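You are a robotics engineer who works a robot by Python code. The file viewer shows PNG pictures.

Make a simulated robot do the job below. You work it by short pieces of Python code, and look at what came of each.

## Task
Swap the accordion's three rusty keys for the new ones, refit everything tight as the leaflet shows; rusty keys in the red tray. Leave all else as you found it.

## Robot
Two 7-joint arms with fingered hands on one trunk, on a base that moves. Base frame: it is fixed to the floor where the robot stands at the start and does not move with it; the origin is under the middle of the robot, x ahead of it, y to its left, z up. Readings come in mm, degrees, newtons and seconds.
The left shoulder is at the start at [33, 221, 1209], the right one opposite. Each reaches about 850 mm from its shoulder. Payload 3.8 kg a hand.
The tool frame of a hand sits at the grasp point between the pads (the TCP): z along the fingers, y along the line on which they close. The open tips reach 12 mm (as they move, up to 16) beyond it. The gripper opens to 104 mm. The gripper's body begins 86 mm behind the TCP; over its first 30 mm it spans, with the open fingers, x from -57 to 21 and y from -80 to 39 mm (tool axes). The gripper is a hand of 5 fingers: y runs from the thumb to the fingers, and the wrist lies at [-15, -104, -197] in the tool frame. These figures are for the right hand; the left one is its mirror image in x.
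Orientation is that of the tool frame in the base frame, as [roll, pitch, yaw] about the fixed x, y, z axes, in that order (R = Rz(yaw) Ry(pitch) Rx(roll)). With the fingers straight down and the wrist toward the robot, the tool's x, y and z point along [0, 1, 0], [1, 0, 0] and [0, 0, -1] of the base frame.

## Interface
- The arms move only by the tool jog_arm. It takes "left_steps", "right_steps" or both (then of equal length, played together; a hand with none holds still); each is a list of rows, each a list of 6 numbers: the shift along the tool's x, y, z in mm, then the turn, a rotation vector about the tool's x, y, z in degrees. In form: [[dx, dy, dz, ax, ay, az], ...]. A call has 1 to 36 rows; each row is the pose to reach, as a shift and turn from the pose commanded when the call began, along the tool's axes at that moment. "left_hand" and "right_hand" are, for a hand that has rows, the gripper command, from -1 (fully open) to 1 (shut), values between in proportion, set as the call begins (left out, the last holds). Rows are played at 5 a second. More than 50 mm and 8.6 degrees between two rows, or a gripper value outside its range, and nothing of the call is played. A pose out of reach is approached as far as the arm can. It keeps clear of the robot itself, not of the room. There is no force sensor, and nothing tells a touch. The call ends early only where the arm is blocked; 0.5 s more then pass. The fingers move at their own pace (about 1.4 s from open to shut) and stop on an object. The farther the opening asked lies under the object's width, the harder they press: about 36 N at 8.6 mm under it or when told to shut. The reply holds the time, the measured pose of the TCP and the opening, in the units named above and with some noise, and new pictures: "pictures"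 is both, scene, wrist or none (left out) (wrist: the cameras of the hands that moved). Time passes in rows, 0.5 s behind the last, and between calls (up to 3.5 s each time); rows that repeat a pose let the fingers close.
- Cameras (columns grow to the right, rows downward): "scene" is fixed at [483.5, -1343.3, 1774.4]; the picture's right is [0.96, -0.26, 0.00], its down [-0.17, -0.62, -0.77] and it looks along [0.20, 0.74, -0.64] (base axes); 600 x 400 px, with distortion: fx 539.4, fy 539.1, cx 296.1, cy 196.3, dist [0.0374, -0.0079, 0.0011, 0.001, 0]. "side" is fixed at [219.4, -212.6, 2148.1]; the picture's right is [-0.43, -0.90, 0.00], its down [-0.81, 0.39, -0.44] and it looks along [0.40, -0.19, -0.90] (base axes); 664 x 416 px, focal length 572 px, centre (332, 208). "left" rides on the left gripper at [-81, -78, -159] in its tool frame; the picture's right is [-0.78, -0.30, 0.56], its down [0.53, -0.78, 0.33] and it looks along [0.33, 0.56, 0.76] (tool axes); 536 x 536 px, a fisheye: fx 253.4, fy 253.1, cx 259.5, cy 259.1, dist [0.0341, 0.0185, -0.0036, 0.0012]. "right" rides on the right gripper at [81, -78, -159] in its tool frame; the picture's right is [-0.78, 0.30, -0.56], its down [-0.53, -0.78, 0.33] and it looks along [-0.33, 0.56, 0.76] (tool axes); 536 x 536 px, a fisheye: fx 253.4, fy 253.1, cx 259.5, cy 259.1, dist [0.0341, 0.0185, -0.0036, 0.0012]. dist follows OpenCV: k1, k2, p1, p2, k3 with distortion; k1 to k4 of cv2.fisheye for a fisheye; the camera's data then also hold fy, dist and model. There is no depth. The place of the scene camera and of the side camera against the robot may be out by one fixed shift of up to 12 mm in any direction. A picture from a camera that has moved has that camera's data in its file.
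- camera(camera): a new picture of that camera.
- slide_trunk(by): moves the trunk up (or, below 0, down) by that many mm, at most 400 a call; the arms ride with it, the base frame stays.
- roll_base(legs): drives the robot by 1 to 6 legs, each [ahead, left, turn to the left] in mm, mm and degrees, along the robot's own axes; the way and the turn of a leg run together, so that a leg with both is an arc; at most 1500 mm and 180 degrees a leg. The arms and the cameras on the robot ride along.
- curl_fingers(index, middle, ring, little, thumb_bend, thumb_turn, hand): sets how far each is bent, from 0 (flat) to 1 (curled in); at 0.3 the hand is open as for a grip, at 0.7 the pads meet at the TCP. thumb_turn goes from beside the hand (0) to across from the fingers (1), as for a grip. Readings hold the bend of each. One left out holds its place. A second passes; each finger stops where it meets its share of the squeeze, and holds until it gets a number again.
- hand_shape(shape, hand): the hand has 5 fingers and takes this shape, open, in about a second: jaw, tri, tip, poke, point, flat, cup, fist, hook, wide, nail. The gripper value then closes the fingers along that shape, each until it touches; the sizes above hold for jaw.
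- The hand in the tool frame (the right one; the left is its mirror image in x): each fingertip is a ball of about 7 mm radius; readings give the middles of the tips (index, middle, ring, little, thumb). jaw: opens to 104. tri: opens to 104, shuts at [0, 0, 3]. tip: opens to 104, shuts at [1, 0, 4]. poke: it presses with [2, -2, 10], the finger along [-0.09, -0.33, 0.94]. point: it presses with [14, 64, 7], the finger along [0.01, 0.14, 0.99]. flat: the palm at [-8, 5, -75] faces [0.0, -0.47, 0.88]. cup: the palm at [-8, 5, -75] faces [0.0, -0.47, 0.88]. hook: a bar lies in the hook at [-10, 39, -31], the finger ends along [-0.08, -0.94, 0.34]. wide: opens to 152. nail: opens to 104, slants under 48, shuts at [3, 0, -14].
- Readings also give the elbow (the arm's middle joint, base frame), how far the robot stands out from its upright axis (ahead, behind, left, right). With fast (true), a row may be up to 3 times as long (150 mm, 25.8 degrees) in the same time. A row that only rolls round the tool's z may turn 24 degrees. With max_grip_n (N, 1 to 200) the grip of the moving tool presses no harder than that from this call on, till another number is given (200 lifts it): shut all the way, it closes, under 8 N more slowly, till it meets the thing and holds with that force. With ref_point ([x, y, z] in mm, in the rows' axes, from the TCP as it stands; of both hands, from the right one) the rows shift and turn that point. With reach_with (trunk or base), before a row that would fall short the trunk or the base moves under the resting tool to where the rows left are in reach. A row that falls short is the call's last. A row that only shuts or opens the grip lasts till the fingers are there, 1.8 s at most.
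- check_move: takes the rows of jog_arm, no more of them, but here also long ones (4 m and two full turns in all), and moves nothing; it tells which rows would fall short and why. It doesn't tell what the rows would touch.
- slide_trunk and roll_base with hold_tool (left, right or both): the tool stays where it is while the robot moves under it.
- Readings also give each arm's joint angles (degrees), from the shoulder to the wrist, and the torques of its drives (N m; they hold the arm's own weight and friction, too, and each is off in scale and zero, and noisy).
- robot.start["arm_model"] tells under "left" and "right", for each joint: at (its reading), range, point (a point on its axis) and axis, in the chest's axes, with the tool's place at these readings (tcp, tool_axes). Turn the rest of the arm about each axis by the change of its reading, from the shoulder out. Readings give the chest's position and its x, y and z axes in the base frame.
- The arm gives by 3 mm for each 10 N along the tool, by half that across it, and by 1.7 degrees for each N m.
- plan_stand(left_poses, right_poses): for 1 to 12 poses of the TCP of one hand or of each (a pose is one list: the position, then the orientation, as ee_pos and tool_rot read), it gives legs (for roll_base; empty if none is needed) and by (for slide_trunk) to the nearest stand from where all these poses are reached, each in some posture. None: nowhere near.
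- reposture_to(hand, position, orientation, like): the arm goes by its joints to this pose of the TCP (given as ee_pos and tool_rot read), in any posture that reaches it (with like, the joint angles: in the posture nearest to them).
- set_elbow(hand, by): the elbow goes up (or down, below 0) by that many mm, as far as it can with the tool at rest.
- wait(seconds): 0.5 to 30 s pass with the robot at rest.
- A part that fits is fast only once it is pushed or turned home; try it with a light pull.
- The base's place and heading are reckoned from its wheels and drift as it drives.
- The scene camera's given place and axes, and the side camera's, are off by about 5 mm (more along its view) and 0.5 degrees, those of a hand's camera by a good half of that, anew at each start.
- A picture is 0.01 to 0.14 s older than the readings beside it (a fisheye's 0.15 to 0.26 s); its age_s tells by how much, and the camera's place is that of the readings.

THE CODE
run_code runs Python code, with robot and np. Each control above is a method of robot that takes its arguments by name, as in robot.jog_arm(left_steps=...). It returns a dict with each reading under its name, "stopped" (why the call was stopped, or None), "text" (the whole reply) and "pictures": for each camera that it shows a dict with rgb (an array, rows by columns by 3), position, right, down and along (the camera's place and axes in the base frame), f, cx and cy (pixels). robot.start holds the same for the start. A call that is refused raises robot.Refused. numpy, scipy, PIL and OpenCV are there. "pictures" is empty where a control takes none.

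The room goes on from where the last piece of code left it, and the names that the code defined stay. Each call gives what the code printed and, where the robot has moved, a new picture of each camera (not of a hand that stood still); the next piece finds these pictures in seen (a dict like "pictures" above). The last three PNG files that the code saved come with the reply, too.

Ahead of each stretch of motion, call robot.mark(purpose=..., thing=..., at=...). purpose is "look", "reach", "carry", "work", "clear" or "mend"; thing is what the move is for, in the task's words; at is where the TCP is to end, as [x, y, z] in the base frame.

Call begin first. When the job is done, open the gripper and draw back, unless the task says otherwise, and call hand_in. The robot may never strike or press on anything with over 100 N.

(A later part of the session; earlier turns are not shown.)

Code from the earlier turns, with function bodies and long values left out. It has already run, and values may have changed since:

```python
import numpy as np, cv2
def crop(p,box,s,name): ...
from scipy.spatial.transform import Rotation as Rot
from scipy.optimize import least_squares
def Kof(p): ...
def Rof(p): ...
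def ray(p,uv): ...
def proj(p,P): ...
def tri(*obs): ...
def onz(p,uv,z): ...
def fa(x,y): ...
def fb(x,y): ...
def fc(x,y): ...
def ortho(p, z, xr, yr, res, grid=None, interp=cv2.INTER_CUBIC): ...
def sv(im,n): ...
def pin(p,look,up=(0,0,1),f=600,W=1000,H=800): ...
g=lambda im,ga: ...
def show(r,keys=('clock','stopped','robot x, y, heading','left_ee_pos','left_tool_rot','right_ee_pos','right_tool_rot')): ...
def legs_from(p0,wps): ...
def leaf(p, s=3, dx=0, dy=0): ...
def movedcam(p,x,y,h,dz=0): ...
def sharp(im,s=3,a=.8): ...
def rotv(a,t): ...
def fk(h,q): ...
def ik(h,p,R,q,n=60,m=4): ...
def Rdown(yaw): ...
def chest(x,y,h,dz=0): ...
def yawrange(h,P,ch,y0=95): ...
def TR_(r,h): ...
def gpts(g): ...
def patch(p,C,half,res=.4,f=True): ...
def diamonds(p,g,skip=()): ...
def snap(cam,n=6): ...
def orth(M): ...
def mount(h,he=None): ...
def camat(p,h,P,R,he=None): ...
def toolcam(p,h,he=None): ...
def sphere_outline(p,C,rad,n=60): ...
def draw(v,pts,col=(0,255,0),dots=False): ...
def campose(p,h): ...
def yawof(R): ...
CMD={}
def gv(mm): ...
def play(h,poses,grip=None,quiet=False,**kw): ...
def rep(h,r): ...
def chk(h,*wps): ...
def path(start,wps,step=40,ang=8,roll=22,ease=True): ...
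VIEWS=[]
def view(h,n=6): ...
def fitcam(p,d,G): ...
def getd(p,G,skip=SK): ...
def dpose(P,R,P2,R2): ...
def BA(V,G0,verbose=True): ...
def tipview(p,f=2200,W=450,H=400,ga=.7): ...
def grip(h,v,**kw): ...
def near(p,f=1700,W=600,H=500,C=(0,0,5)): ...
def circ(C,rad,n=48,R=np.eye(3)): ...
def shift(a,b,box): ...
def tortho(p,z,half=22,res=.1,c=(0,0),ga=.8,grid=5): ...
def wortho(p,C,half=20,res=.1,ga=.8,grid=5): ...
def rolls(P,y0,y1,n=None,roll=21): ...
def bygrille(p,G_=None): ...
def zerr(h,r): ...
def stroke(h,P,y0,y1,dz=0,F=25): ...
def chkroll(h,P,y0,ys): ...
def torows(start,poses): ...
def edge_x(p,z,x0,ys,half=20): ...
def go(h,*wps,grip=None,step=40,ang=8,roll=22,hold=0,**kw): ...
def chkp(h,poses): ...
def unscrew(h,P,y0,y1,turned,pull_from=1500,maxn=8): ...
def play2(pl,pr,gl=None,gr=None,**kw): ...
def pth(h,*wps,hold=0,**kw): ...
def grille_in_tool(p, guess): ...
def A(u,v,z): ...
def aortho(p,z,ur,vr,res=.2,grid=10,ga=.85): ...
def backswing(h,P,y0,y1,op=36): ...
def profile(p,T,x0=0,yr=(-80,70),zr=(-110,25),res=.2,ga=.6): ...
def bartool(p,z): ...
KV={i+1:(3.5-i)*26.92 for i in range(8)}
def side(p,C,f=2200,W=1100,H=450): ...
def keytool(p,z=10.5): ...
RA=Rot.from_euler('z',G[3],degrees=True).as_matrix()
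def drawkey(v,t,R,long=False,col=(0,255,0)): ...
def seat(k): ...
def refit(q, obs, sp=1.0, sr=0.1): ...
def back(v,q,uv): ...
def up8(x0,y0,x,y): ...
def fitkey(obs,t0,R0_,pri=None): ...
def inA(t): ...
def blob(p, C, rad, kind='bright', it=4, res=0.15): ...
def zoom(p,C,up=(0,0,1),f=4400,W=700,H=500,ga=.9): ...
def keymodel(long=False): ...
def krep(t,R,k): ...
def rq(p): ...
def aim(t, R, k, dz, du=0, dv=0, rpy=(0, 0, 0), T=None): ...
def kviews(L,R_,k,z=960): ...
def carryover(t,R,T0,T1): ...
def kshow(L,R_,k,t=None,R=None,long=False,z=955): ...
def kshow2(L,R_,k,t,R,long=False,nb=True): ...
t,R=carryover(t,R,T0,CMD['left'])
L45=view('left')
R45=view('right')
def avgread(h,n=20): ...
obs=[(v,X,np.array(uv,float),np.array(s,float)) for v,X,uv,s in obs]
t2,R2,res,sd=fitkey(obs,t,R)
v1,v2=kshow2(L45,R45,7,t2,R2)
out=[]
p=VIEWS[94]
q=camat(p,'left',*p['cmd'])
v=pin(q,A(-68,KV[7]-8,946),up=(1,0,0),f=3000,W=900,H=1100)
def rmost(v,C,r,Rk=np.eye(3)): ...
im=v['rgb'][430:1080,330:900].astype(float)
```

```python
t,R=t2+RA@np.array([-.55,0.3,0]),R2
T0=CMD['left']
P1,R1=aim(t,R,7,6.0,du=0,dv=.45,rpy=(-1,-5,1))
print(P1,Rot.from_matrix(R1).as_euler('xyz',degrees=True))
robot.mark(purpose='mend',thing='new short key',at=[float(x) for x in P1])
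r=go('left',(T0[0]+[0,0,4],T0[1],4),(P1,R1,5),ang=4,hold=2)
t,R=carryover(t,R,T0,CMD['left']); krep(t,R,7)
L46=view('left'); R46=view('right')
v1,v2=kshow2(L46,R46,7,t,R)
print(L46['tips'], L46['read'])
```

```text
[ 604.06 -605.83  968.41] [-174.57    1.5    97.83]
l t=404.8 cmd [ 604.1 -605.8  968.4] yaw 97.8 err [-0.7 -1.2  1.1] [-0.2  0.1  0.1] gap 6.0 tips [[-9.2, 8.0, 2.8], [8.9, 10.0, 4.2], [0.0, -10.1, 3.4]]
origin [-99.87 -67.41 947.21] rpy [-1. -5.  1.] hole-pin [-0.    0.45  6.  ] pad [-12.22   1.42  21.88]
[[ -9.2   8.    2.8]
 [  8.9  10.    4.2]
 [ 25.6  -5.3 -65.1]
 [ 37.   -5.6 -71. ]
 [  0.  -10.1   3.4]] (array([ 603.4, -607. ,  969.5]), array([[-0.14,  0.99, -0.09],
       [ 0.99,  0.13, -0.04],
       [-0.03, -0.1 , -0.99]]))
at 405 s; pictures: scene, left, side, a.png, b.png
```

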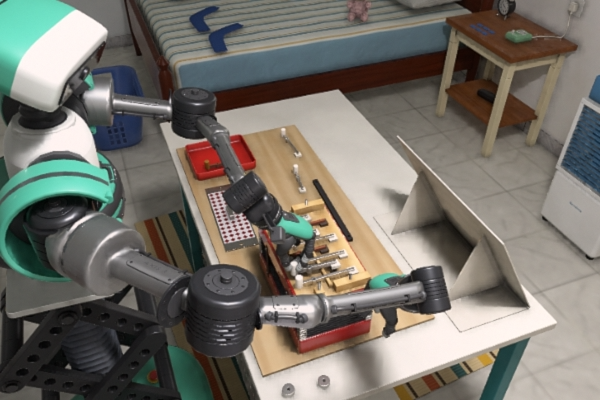

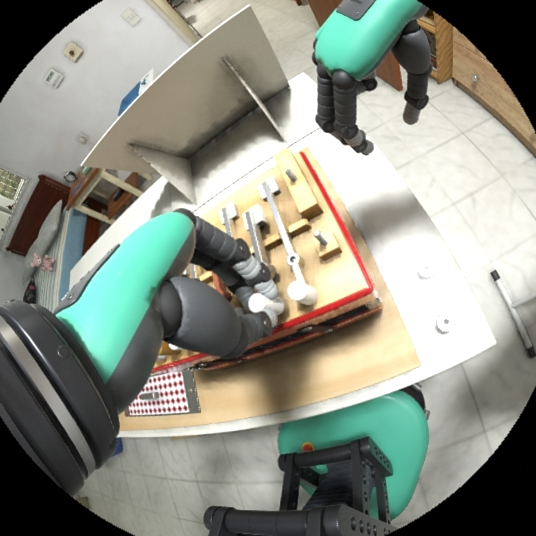

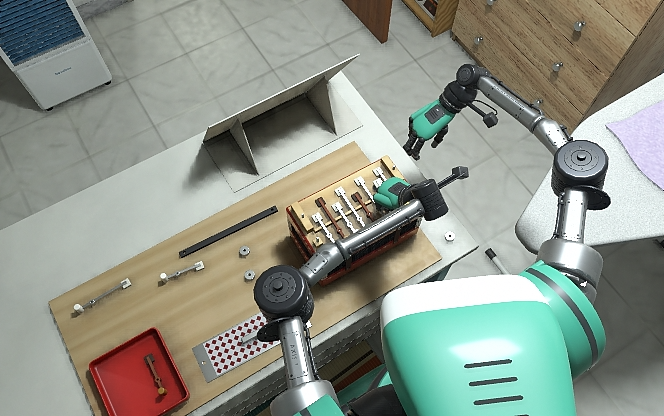

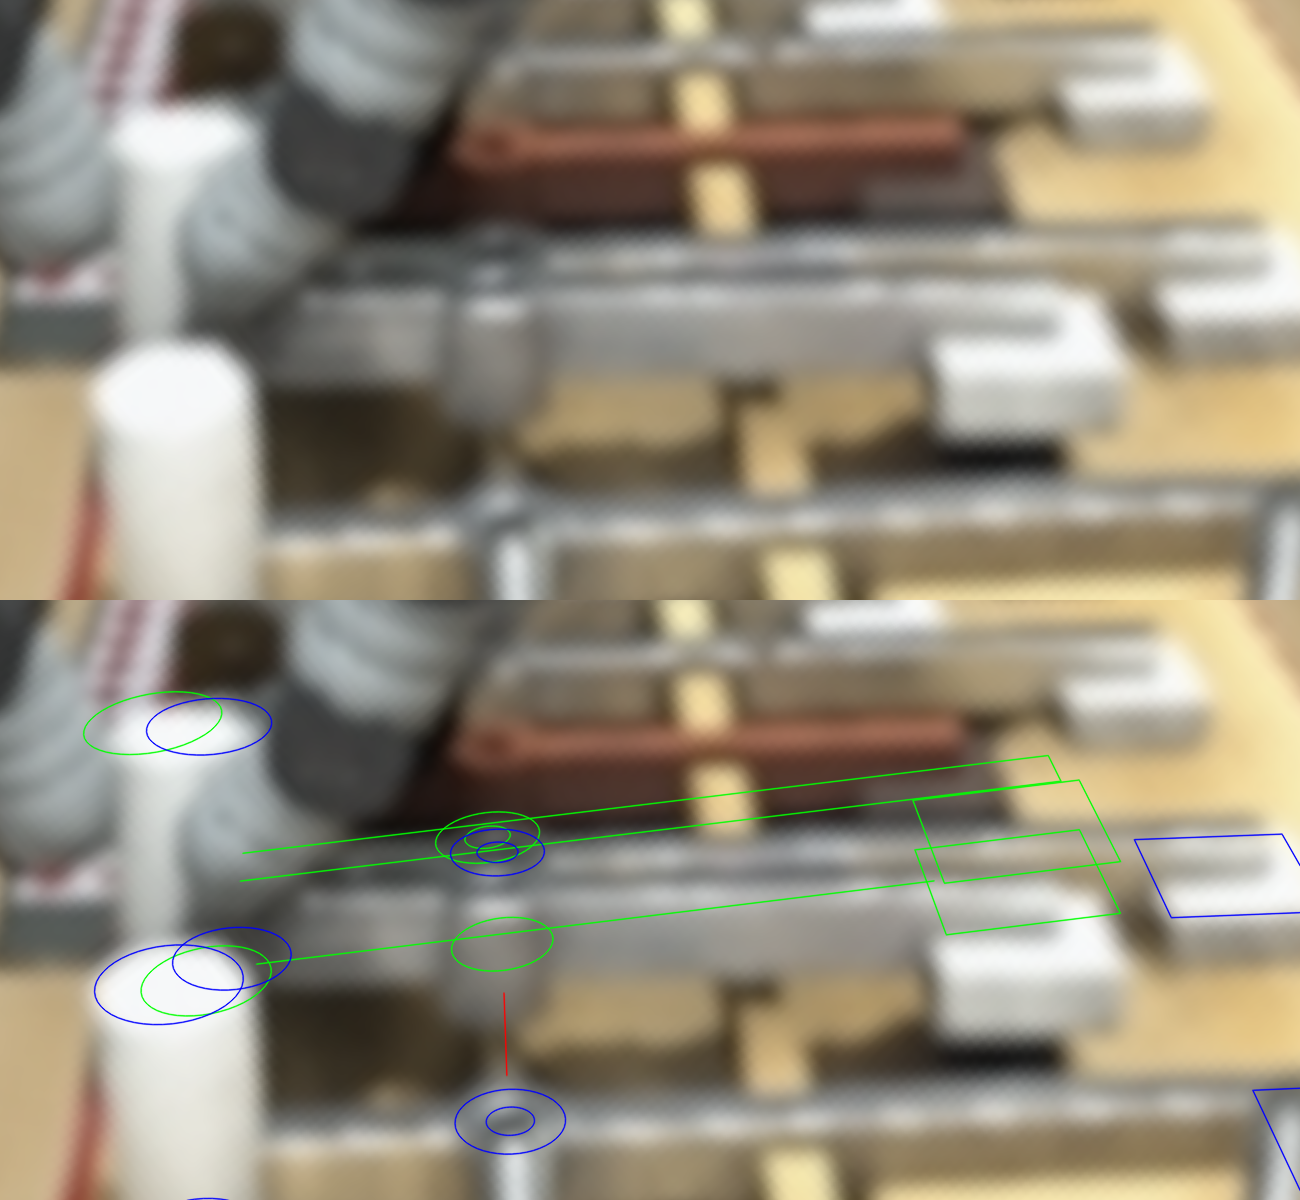

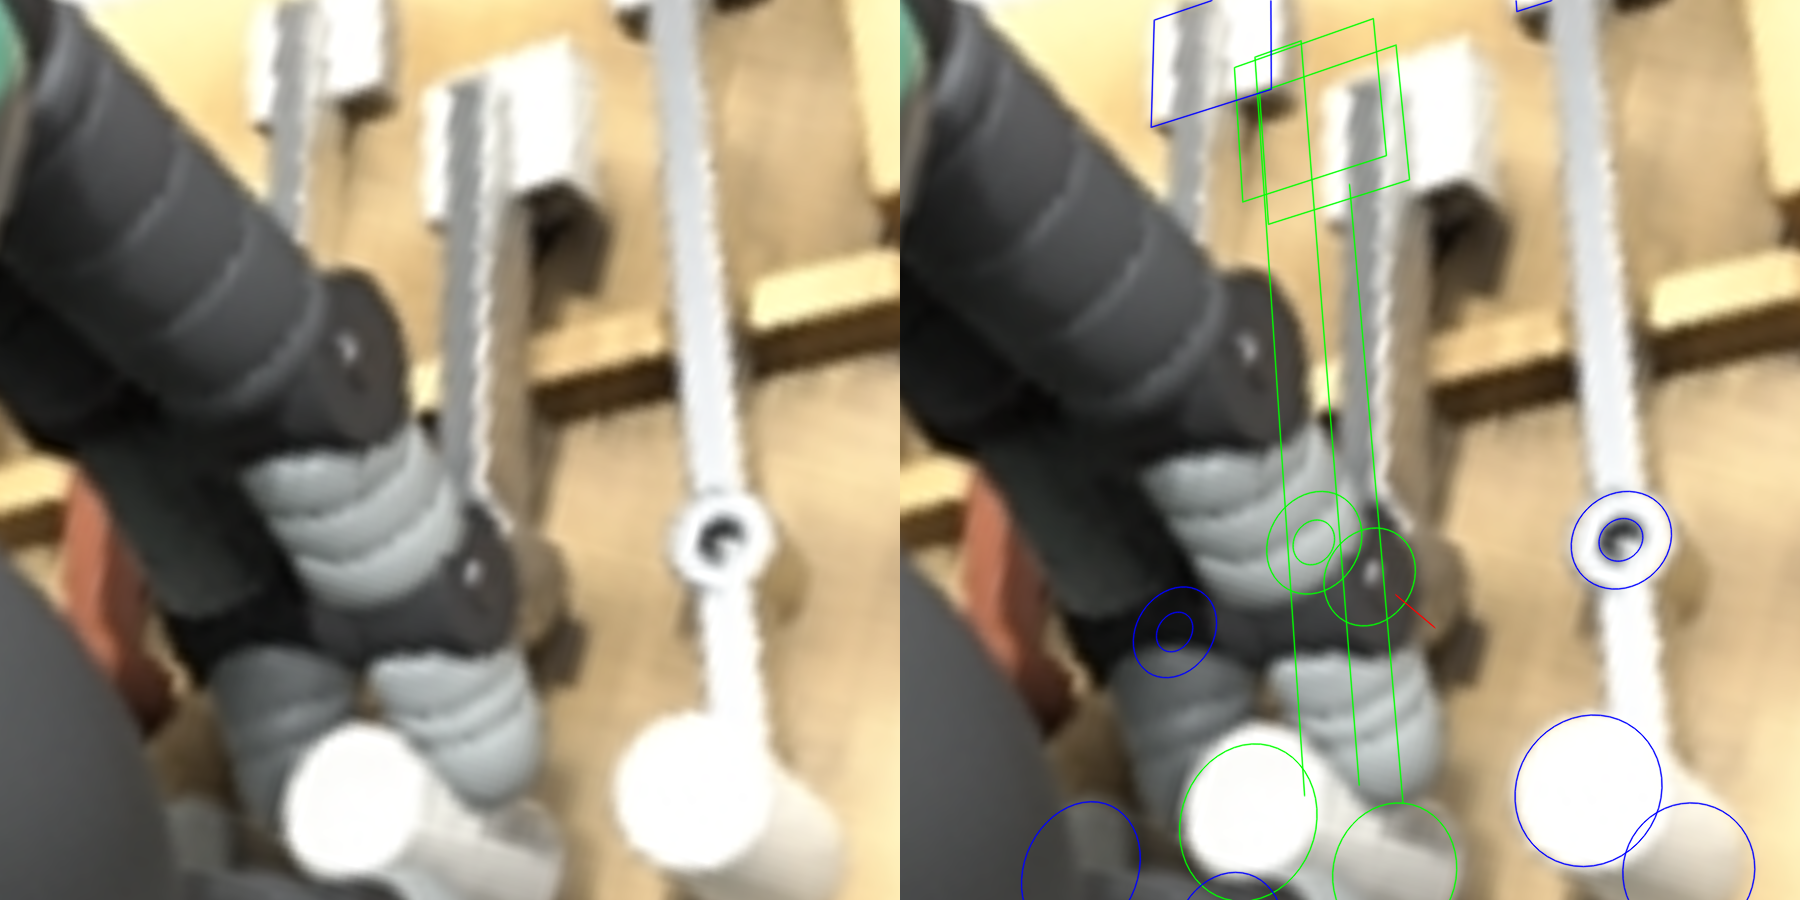

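```python
AA=np.linspace(0,2*np.pi,120,endpoint=False)
def supp(v,C,r,Rk,d):
    X=np.c_[r*np.cos(AA),r*np.sin(AA),0*AA]@Rk.T+C; return (proj(v,X)@np.array(d,float)).max()
def fit2(obs,sil,t0,R0_,off={},pri=(20,20,20)):
    # obs: (view,X,uv,s); sil: (view,C,r,dir,val,s); off: id(view)->pixel offset (actual-model)
    def f(x):
        Rk=Rot.from_rotvec(np.radians(x[3:])).as_matrix()@R0_; tt=t0+x[:3]
        o=[(proj(v,Rk@np.array(X,float)+tt)[0]+off.get(id(v),0)-np.array(uv,float))/np.array(s,float) for v,X,uv,s in obs]
        o+=[[(supp(v,Rk@np.array(C,float)+tt,r,Rk,d)+np.dot(off.get(id(v),np.zeros(2)),d)-val)/s] for v,C,r,d,val,s in sil]
        return np.r_[np.concatenate(o),x[:3]/50,x[3:]/np.array(pri)]
    s=least_squares(f,np.zeros(6)); Rk=Rot.from_rotvec(np.radians(s.x[3:])).as_matrix()@R0_
    print(s.fun[:-6].round(1),np.sqrt(np.diag(np.linalg.inv(s.jac.T@s.jac))).round(2))
    return t0+s.x[:3],Rk
def edge(v,y,x0,x1,w=6,vert=False):
    im=v['rgb'].astype(float).mean(2)
    if vert: im=im.T
    pr=im[y-w:y+w+1,x0:x1].mean(0); gq=np.abs(np.gradient(cv2.GaussianBlur(pr[None],(0,0),2)[0])); k=gq.argmax(); m=gq>0.6*gq[k]
    lo=k
    while lo>0 and m[lo-1]: lo-=1
    hi=k
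    while hi<len(m)-1 and m[hi+1]: hi+=1
    ii=np.arange(lo,hi+1); return round(x0+(ii*gq[ii]).sum()/gq[ii].sum(),1)
v1,v2=kviews(L46,R46,7,955)
print('k7 boss right',edge(v2,580,545,590),'k8',edge(v2,578,790,825),supp(v2,A(-68,KV[8],933),5.6,RA,(1,0)))
print('k8 hole model',proj(v2,A(-68,KV[8],946.2)),proj(v1,A(-68,KV[8],946.2)),proj(v1,A(-68,KV[5],946.2)))
print('lever left',edge(v2,250,425,455),edge(v2,400,432,455))
print('side boss',edge(v1,495,410,450,vert=True),edge(v1,400,425,460),edge(v1,400,525,565))
def zc(v,x0,x1,y0,y1,s=2,gain=1.3,b=30):
    im=cv2.resize(np.clip((v['rgb'][y0:y1,x0:x1].astype(float)-b)*gain,0,255).astype(np.uint8),None,fx=s,fy=s,interpolation=cv2.INTER_CUBIC)
    for x in range((x0+49)//50*50,x1,50): cv2.line(im,((x-x0)*s,0),((x-x0)*s,12),(255,0,0),1); cv2.putText(im,str(x),((x-x0)*s+2,24),0,.5,(255,0,0),1)
    for y in range((y0+49)//50*50,y1,50): cv2.line(im,(0,(y-y0)*s),(12,(y-y0)*s),(255,0,0),1); cv2.putText(im,str(y),(14,(y-y0)*s+5),0,.5,(255,0,0),1)
    return im
sv(np.hstack([zc(v1,350,650,200,600,3,1.8),zc(v2,450,850,400,800,3,1.2)]),'a.png')
```

```text
k7 boss right 569.3 k8 810.0 808.1939277445713
k8 hole model [[720.32 539.28]] [[509.86 520.61]] [[491.92 145.52]]
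lever left 442.0 439.7
side boss 424.4 441.0 550.9
at 405 s; pictures: none, as the robot has not moved
```

```python
im=np.hstack([zc(v1,350,650,200,600,2,1.8),zc(v2,450,850,400,800,2,1.2)]); print(im.shape)
sv(im,'c.png')
off={id(v1):np.array([0.,-2]),id(v2):np.array([2.,0])}
obs=[(v1,(32,0,13.2),(493,275),(4,6)),(v1,(78.7,-9.3,0),(943,440),6),(v1,(97.3,-9.3,0),(1122,432),6),(v1,(0,0,31),(180,132),6),
(v2,(97.3,-9.3,6.3),(570,38),5),(v2,(78.7,9.3,6.3),(422,222),5),(v2,(0,0,31),(353,800),3),(v2,(70,3,13.2),(442,250),(2,80)),(v2,(50,3,13.2),(439.7,400),(2,80))]
sil=[(v2,(32,0,0),5.6,(1,0),569.3,1.5),(v1,(32,0,0),5.6,(0,1),424.4,2.5),(v1,(32,0,0),5.6,(1,0),548,4),(v1,(32,0,0),5.6,(-1,0),-443,4)]
t2,R2=fit2(obs,sil,t,R,off); krep(t2,R2,7)
v1,v2=kshow2(L46,R46,7,t2,R2)
```

```text
(800, 1400, 3)
[ 0.6  1.7  0.1 -1.5 -0.3 -0.6 -0.5 -0.3 -0.9  1.9  1.7  0.1  0.1  0.3  0.7 -0.1  0.1 -0.  -0.1 -1.2  0.6 -0.7] [0.18 0.37 0.39 0.8  0.33 0.33]
origin [-100.58  -69.97  945.84] rpy [-6.22  0.29 -2.3 ] hole-pin [-0.61 -3.96  1.68] pad [-12.66  -6.2   12.4 ]
at 405 s; pictures: c.png, a.png, b.png
```

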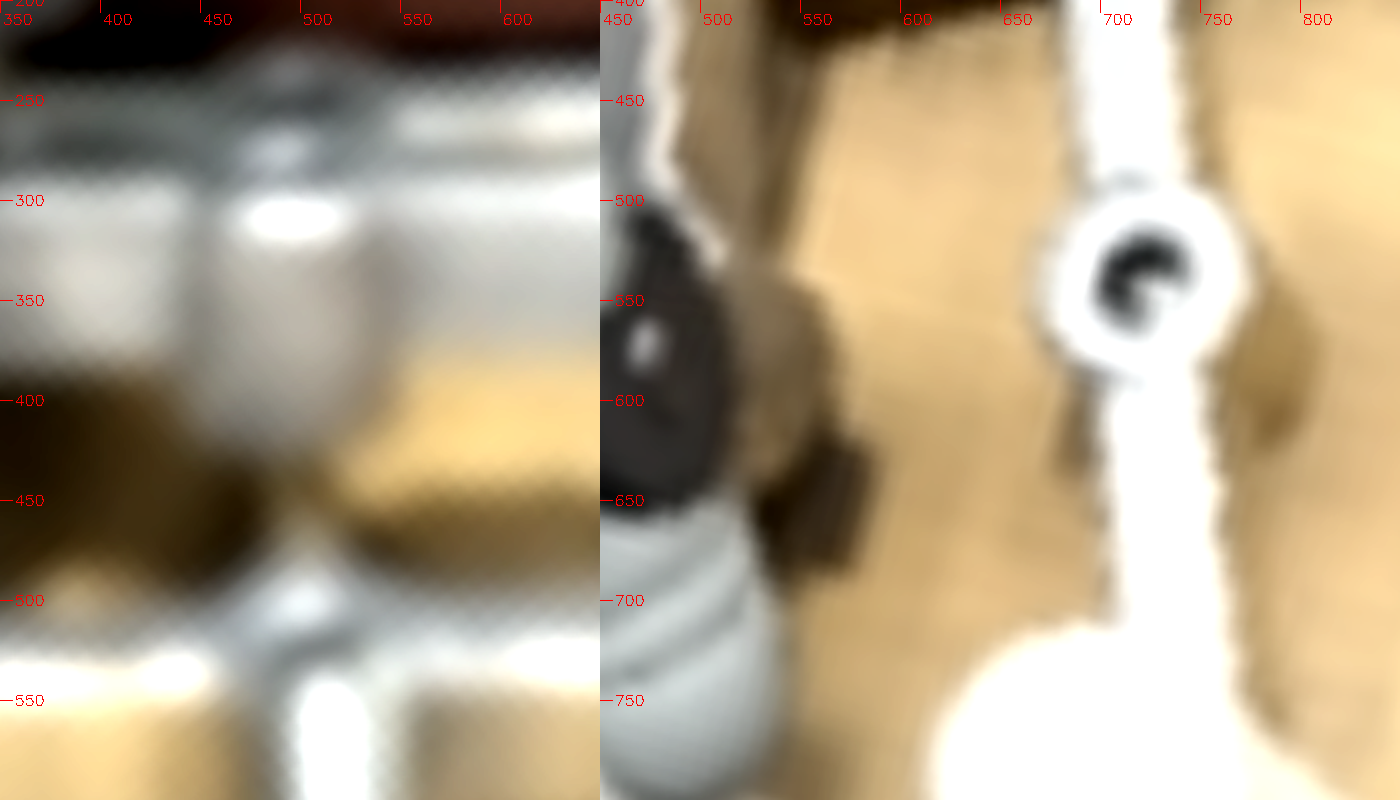

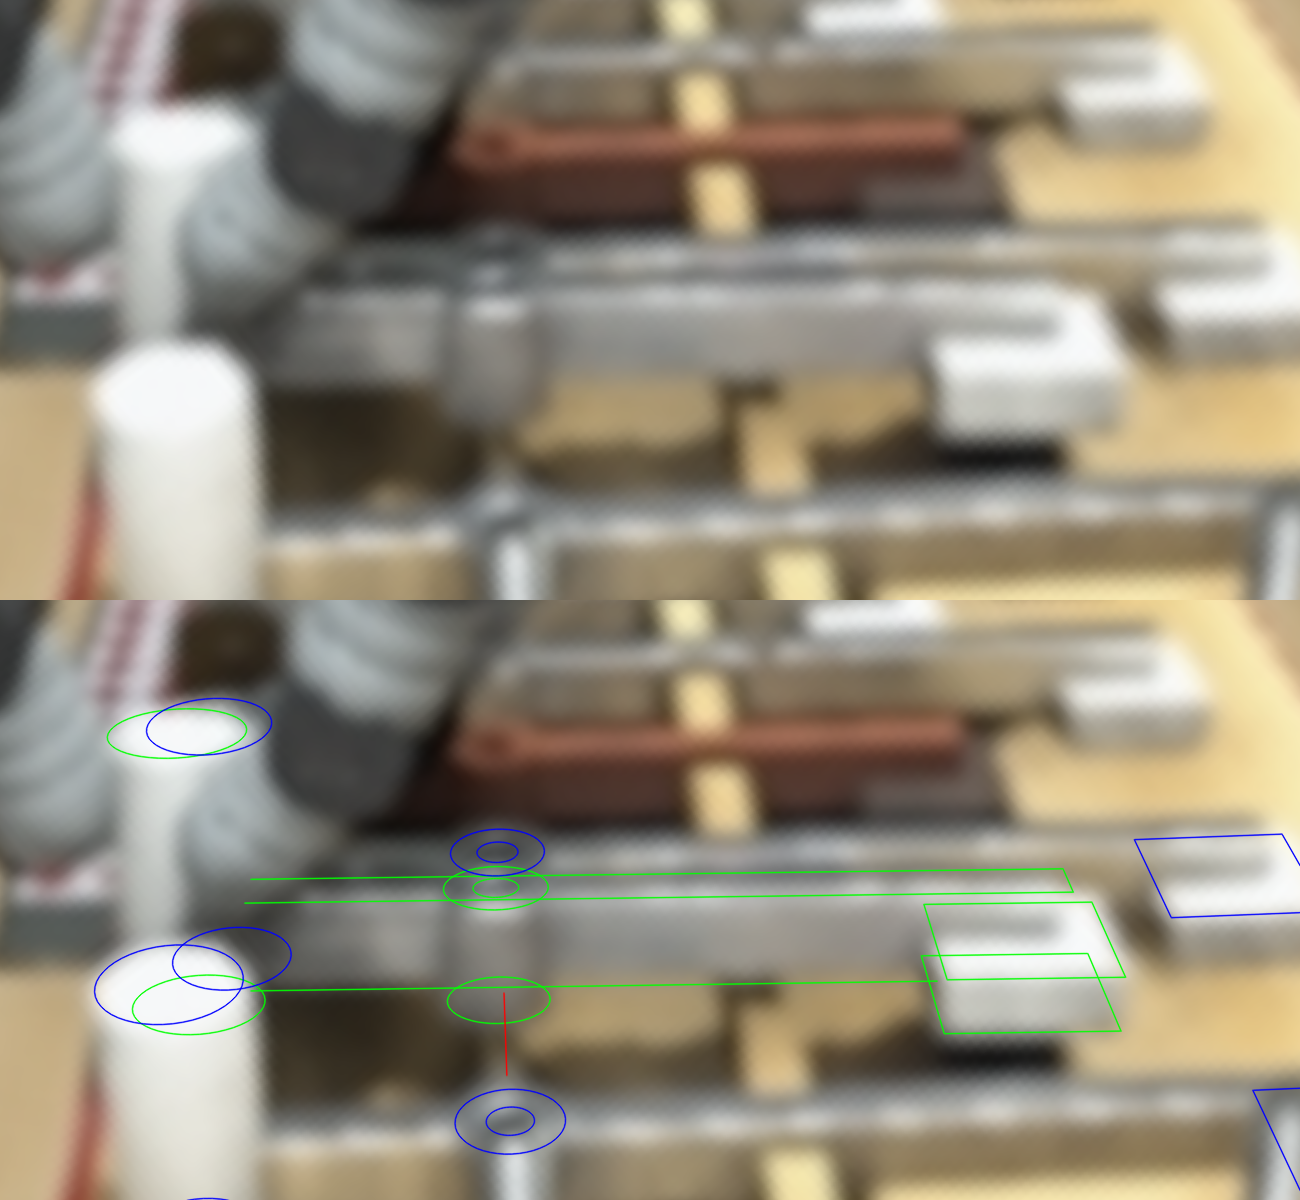

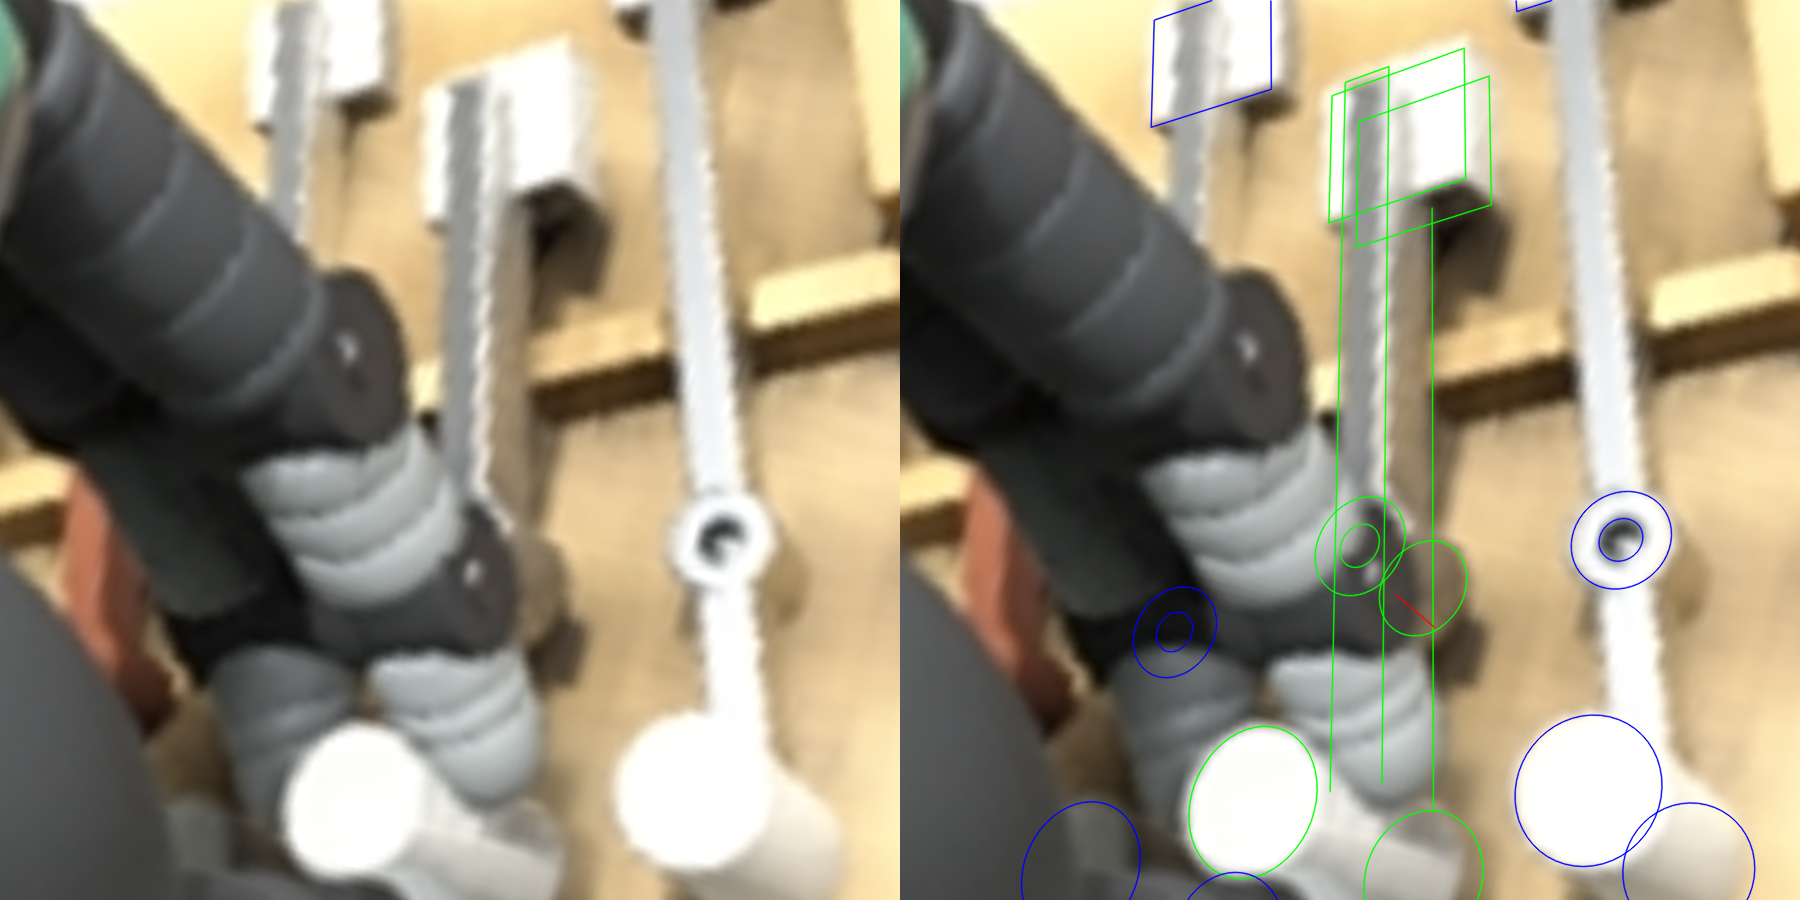

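```python
t,R=t2,R2
T0=CMD['left']
P1,R1=aim(t,R,7,4.5,du=-.4,dv=.45,rpy=(0,-1,0))
print(P1,Rot.from_matrix(R1).as_euler('xyz',degrees=True))
robot.mark(purpose='carry',thing='new short key',at=[float(x) for x in P1])
r=go('left',(T0[0]+[0,0,2.5],T0[1],4),(P1,R1,3),ang=3,hold=2)
t,R=carryover(t,R,T0,CMD['left']); krep(t,R,7)
L47=view('left'); R47=view('right')
v1,v2=kshow2(L47,R47,7,t,R)
v1,v2=kviews(L47,R47,7,955)
sv(np.hstack([zc(v1,350,650,200,600,2,1.8),zc(v2,450,850,400,800,2,1.2)]),'c.png')
```

```text
[ 603.59 -605.25  970.7 ] [-176.78   -4.45  100.23]
l t=406.6 cmd [ 603.6 -605.2  970.7] yaw 100.2 err [-0.1 -1.  -0.8] [ 0.2 -0.1 -0. ] gap 6.0 tips [[-9.2, 8.0, 2.8], [8.9, 10.0, 4.2], [0.3, -10.5, 3.2]]
origin [-100.4   -66.85  947.94] rpy [ 0. -1.  0.] hole-pin [-0.4   0.45  4.5 ] pad [-12.41   0.45  16.48]
at 407 s; pictures: scene, left, side, a.png, b.png, c.png
```

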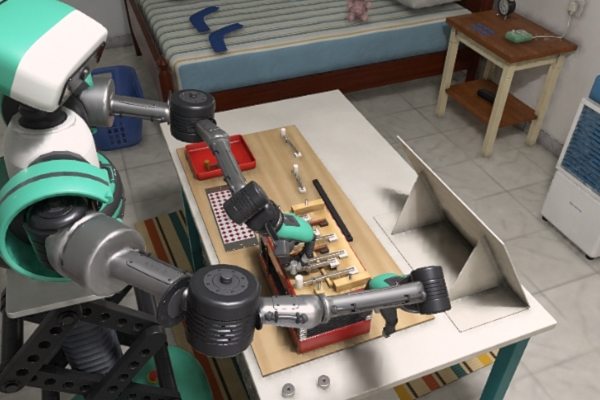

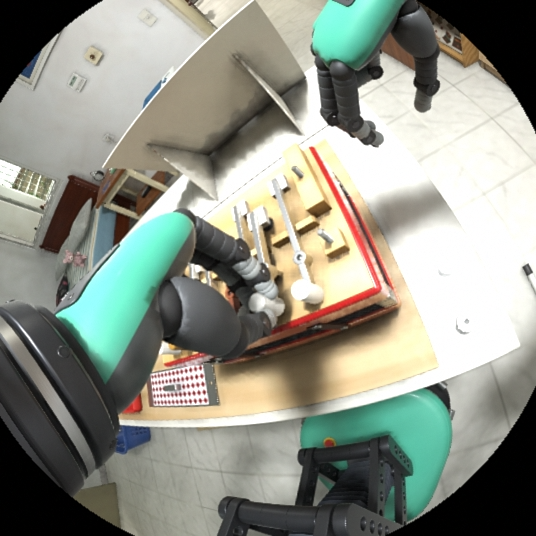

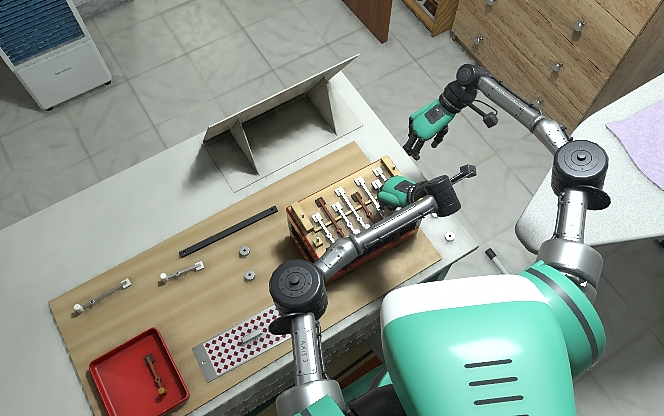

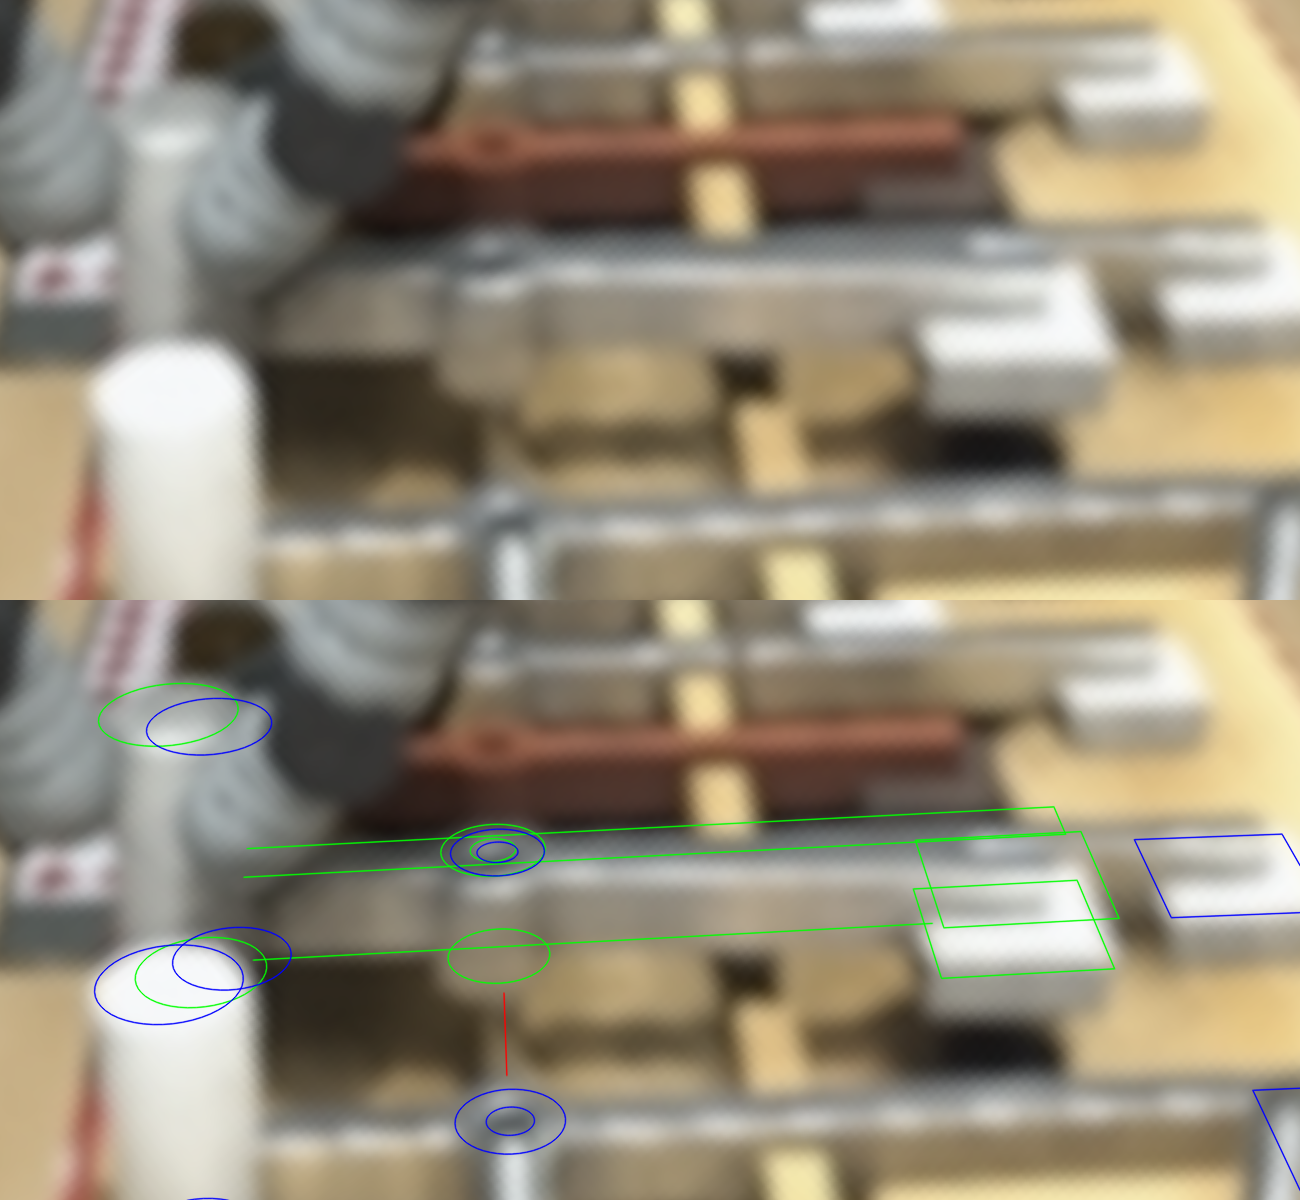

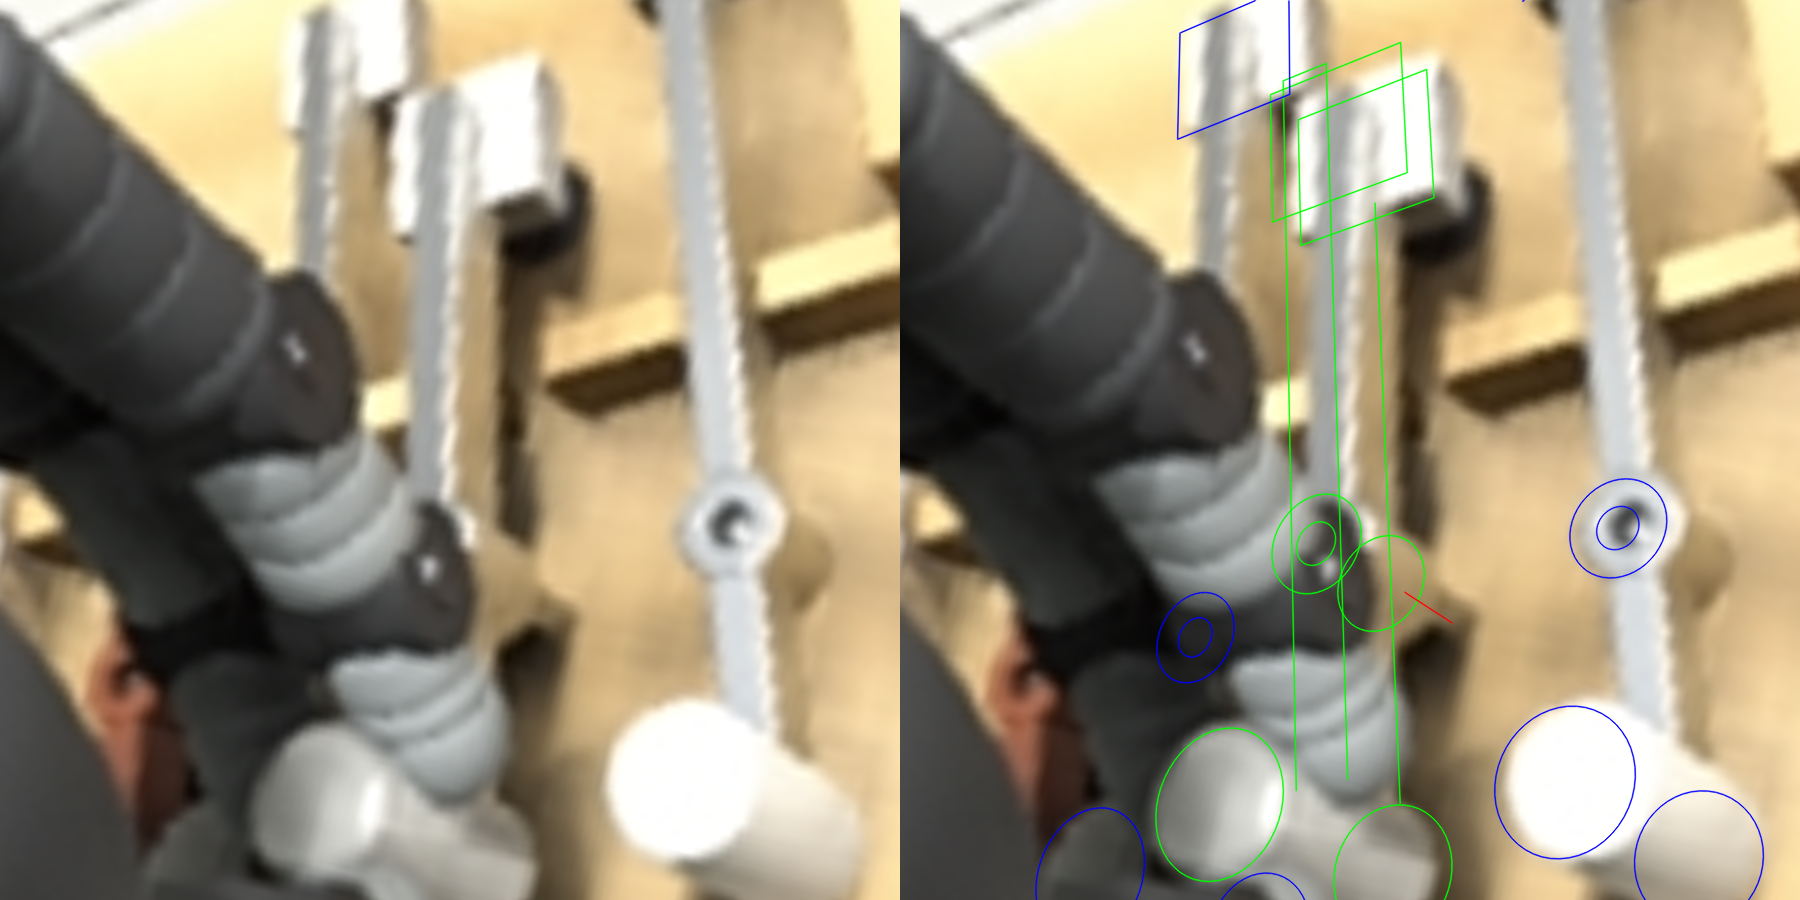

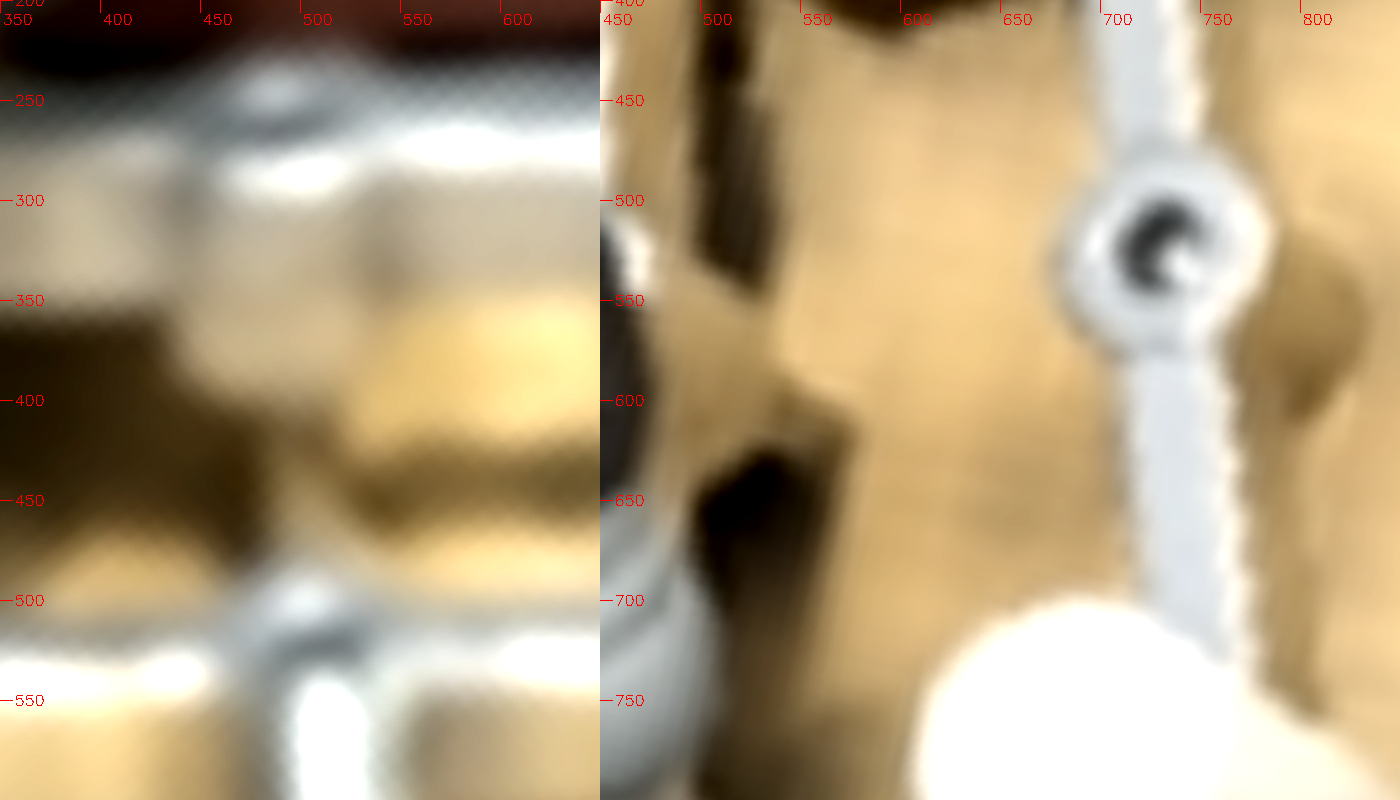

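```python
v1,v2=kviews(L47,R47,7,955)
print('k7 boss right',edge(v2,575,520,560),'k8',edge(v2,562,815,850),supp(v2,A(-68,KV[8],933),5.6,RA,(1,0)))
print('k8 hole model',proj(v2,A(-68,KV[8],946.2)),proj(v1,A(-68,KV[8],946.2)),proj(v1,A(-68,KV[5],946.2)))
print('lever left',edge(v2,260,395,425),edge(v2,450,395,425))
print('side boss',edge(v1,485,385,425,vert=True),edge(v1,375,420,460),edge(v1,375,520,565))
print('pin base right',edge(v2,615,560,595),supp(v2,A(-68,KV[7]+.45,933),2,RA,(1,0)))
print([(x,v2['rgb'][570:582,x].mean(0).astype(int).tolist()) for x in range(515,560,4)])
off={id(v1):np.array([0.,-2]),id(v2):np.array([13.,-5])}
obs=[(v1,(32,0,13.2),(489,254),(4,6)),(v1,(78.7,-9.3,0),(935,415),6),(v1,(97.3,-9.3,0),(1110,405),6),(v1,(0,0,31),(176,117),8),
(v2,(97.3,-9.3,6.3),(538,56),5),(v2,(78.7,9.3,6.3),(393,233),5),(v2,(0,0,31),(320,802),5),(v2,(70,3,13.2),(edge(v2,260,395,425),260),(2,80)),(v2,(45,3,13.2),(edge(v2,450,395,425),450),(2,80))]
sil=[(v2,(32,0,0),5.6,(1,0),540,3),(v1,(32,0,0),5.6,(0,1),edge(v1,485,385,425,vert=True),2.5),(v1,(32,0,0),5.6,(1,0),540,4),(v1,(32,0,0),5.6,(-1,0),-436,4)]
t2,R2=fit2(obs,sil,t,R,off); krep(t2,R2,7)
```

```text
k7 boss right 537.8 k8 834.9 816.3517991806658
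k8 hole model [[717.21 527.48]] [[509.86 520.61]] [[491.92 145.52]]
lever left 402.3 405.4
side boss 400.0 437.8 552.0
pin base right 576.5 563.8161250428413
[(515, [175, 150, 105]), (519, [175, 150, 105]), (523, [177, 151, 105]), (527, [179, 153, 106]), (531, [185, 157, 110]), (535, [194, 166, 118]), (539, [206, 177, 127]), (543, [219, 189, 138]), (547, [227, 196, 144]), (551, [230, 198, 146]), (555, [229, 197, 144]), (559, [229, 197, 143])]
[ 0.5  1.4 -0.7 -2.1 -1.3 -1.2 -0.1  0.  -2.5  1.3  0.9  1.1 -0.1  0.7  2.7 -0.   0.3  0.  -0.5 -1.8  1.2 -1.5] [0.2  0.66 0.53 1.31 0.43 0.49]
origin [-100.99  -65.02  945.94] rpy [-1.6   0.61 -0.65] hole-pin [-0.99  1.92  1.61] pad [-13.     1.28  12.01]
at 407 s; pictures: none, as the robot has not moved
```

```python
from scipy.ndimage import map_coordinates
def prof(v,C,r,z0,z1,sgn=1,span=3.5):
    # grey profile across the side outline of an upright cylinder (centre C, radius r), in mm outward of the model outline
    c=np.array(C,float); w=c-v['position']; n=np.cross(w,[0,0,1.]); n/=np.linalg.norm(n); n*=sgn
    ds=np.arange(-span,span+.01,.1); im=v['rgb'].astype(float).mean(2); out=[]
    for d in ds:
        X=np.array([[*(c+n*(r+d))[:2],z] for z in np.linspace(z0,z1,12)]); uv=proj(v,X); out.append(map_coordinates(im,[uv[:,1],uv[:,0]],order=1).mean())
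    out=np.array(out); gq=np.abs(np.gradient(out)); k=gq.argmax(); m=(gq>.6*gq[k])&(np.abs(ds-ds[k])<1.2)
    return round((ds[m]*gq[m]).sum()/gq[m].sum(),2),out[::5].astype(int),(RA.T@n).round(2)
print('k8',prof(v2,A(-68,KV[8],0),5.6,934,938,1))
print('pin',prof(v2,A(-68,KV[7]+.45,0),2,933.5,936,1))
print('k7',prof(v2,A(-68,KV[7]+.45,0),5.6,947,951,1))
print('k7 top',prof(v2,A(-68,KV[7]+.45,0),5.6,951,956,1))
# side view: calibrate on seated key 6 with place 7 bare
for i in (72,81):
    w=pin(rq(VIEWS[i]),A(-52,KV[7],955),f=2600,W=1300,H=600)
    print(i,'k6 bottom',edge(w,500,350,395,vert=True),supp(w,A(-68,KV[6],933),5.6,RA,(0,1)),proj(w,A(-68,KV[6],946.2)),'pin top model',proj(w,A(-68,KV[7]+.45,944)))
    print(' k6 sides',prof(w,A(-68,KV[6],0),5.6,932,934,1)[0],prof(w,A(-68,KV[6],0),5.6,932,934,-1)[0],' pin',prof(w,A(-68,KV[7]+.45,0),2,936,941,1,1.8)[0],prof(w,A(-68,KV[7]+.45,0),2,936,941,-1,1.8)[0])
w=pin(rq(VIEWS[72]),A(-52,KV[7],955),f=2600,W=1300,H=600)
sv(np.hstack([zc(w,350,650,200,600,2,1.3),zc(v1,350,650,200,600,2,1.6)]),'d.png')
```

```text
k8 (np.float64(1.44), array([213, 214, 211, 204, 196, 188, 180, 172, 169, 172, 184, 193, 195, 193, 192]), array([ 0.64, -0.76,  0.  ]))
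pin (np.float64(-2.85), array([ 37,  58,  84, 101, 104, 105, 106, 114, 128, 150, 173, 188, 189, 189, 189]), array([ 0.76, -0.65,  0.  ]))
k7 (np.float64(0.05), array([151, 155, 158, 160, 160, 155, 139, 107,  74,  55,  50,  52,  54,  57,  60]), array([ 0.76, -0.65,  0.  ]))
k7 top (np.float64(-3.19), array([137, 171, 191, 197, 195, 187, 169, 149, 133, 123, 116, 109, 102,  93,  84]), array([ 0.76, -0.65,  0.  ]))
72 k6 bottom 376.0 372.2341257419459 [[497.   251.69]] pin top model [[503.38 389.95]]
 k6 sides 0.77 -0.27  pin -0.11 -0.31
81 k6 bottom 378.0 372.2341257419459 [[497.   251.69]] pin top model [[503.38 389.95]]
 k6 sides 0.74 -0.87  pin -0.3 -0.21
at 407 s; pictures: d.png
```

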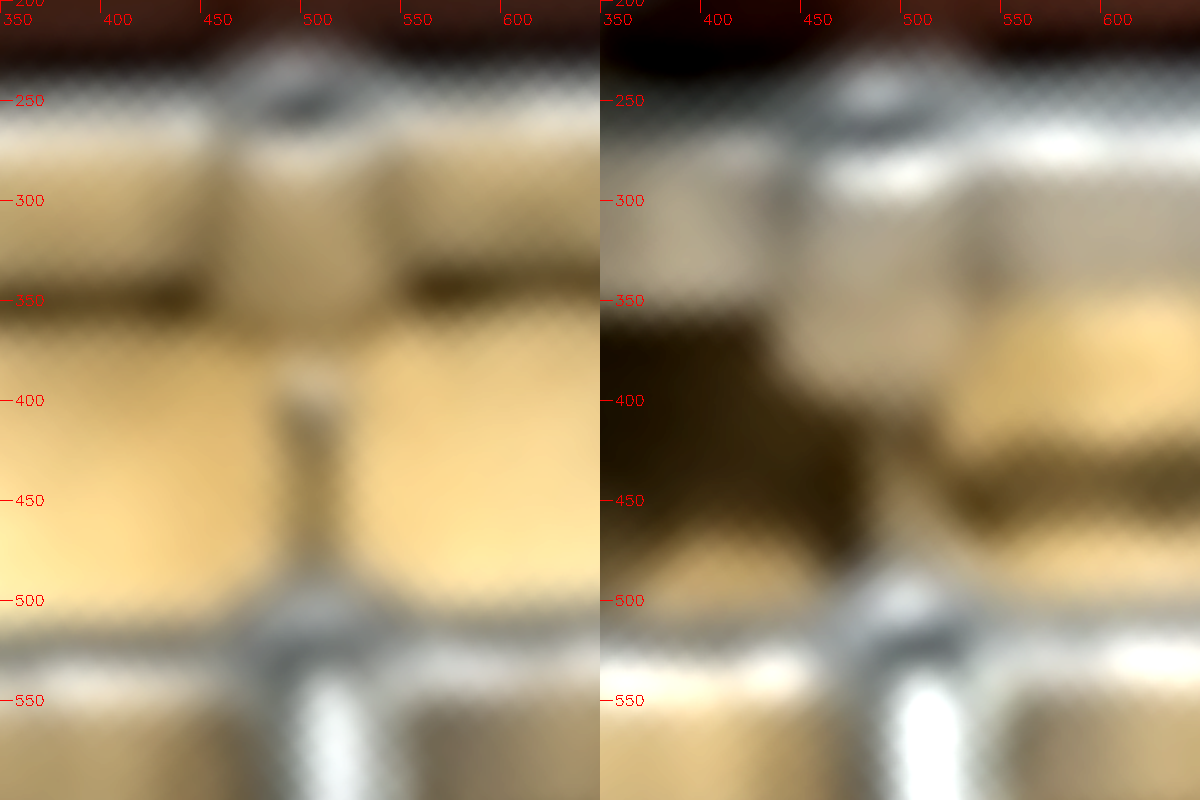

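```python
t,R=t2+RA@np.array([-.2,-.35,0]),R2
T0=CMD['left']; d=RA@np.array([.8,-1.1,0])
P1=T0[0]+d+[0,0,-4]
r=go('left',(T0[0]+d,T0[1],4),(T0[0]+d,T0[1],4),(P1,T0[1],1.4),hold=2)
t,R=carryover(t,R,T0,CMD['left']); krep(t,R,7)
L48=view('left'); R48=view('right')
v1,v2=kshow2(L48,R48,7,t,R)
```

```text
l t=408.1 cmd [ 604.4 -606.3  966.7] yaw 100.2 err [-0.1 -0.2  0.1] [ 0.2 -0.1 -0. ] gap 6.3 tips [[-9.2, 8.0, 2.8], [8.9, 10.0, 4.2], [-0.2, -11.1, 3.6]]
origin [-100.39  -66.47  941.94] rpy [-1.6   0.61 -0.65] hole-pin [-0.39  0.47 -2.39] pad [-12.4   -0.17   8.01]
at 408 s; pictures: scene, left, side, a.png, b.png
```

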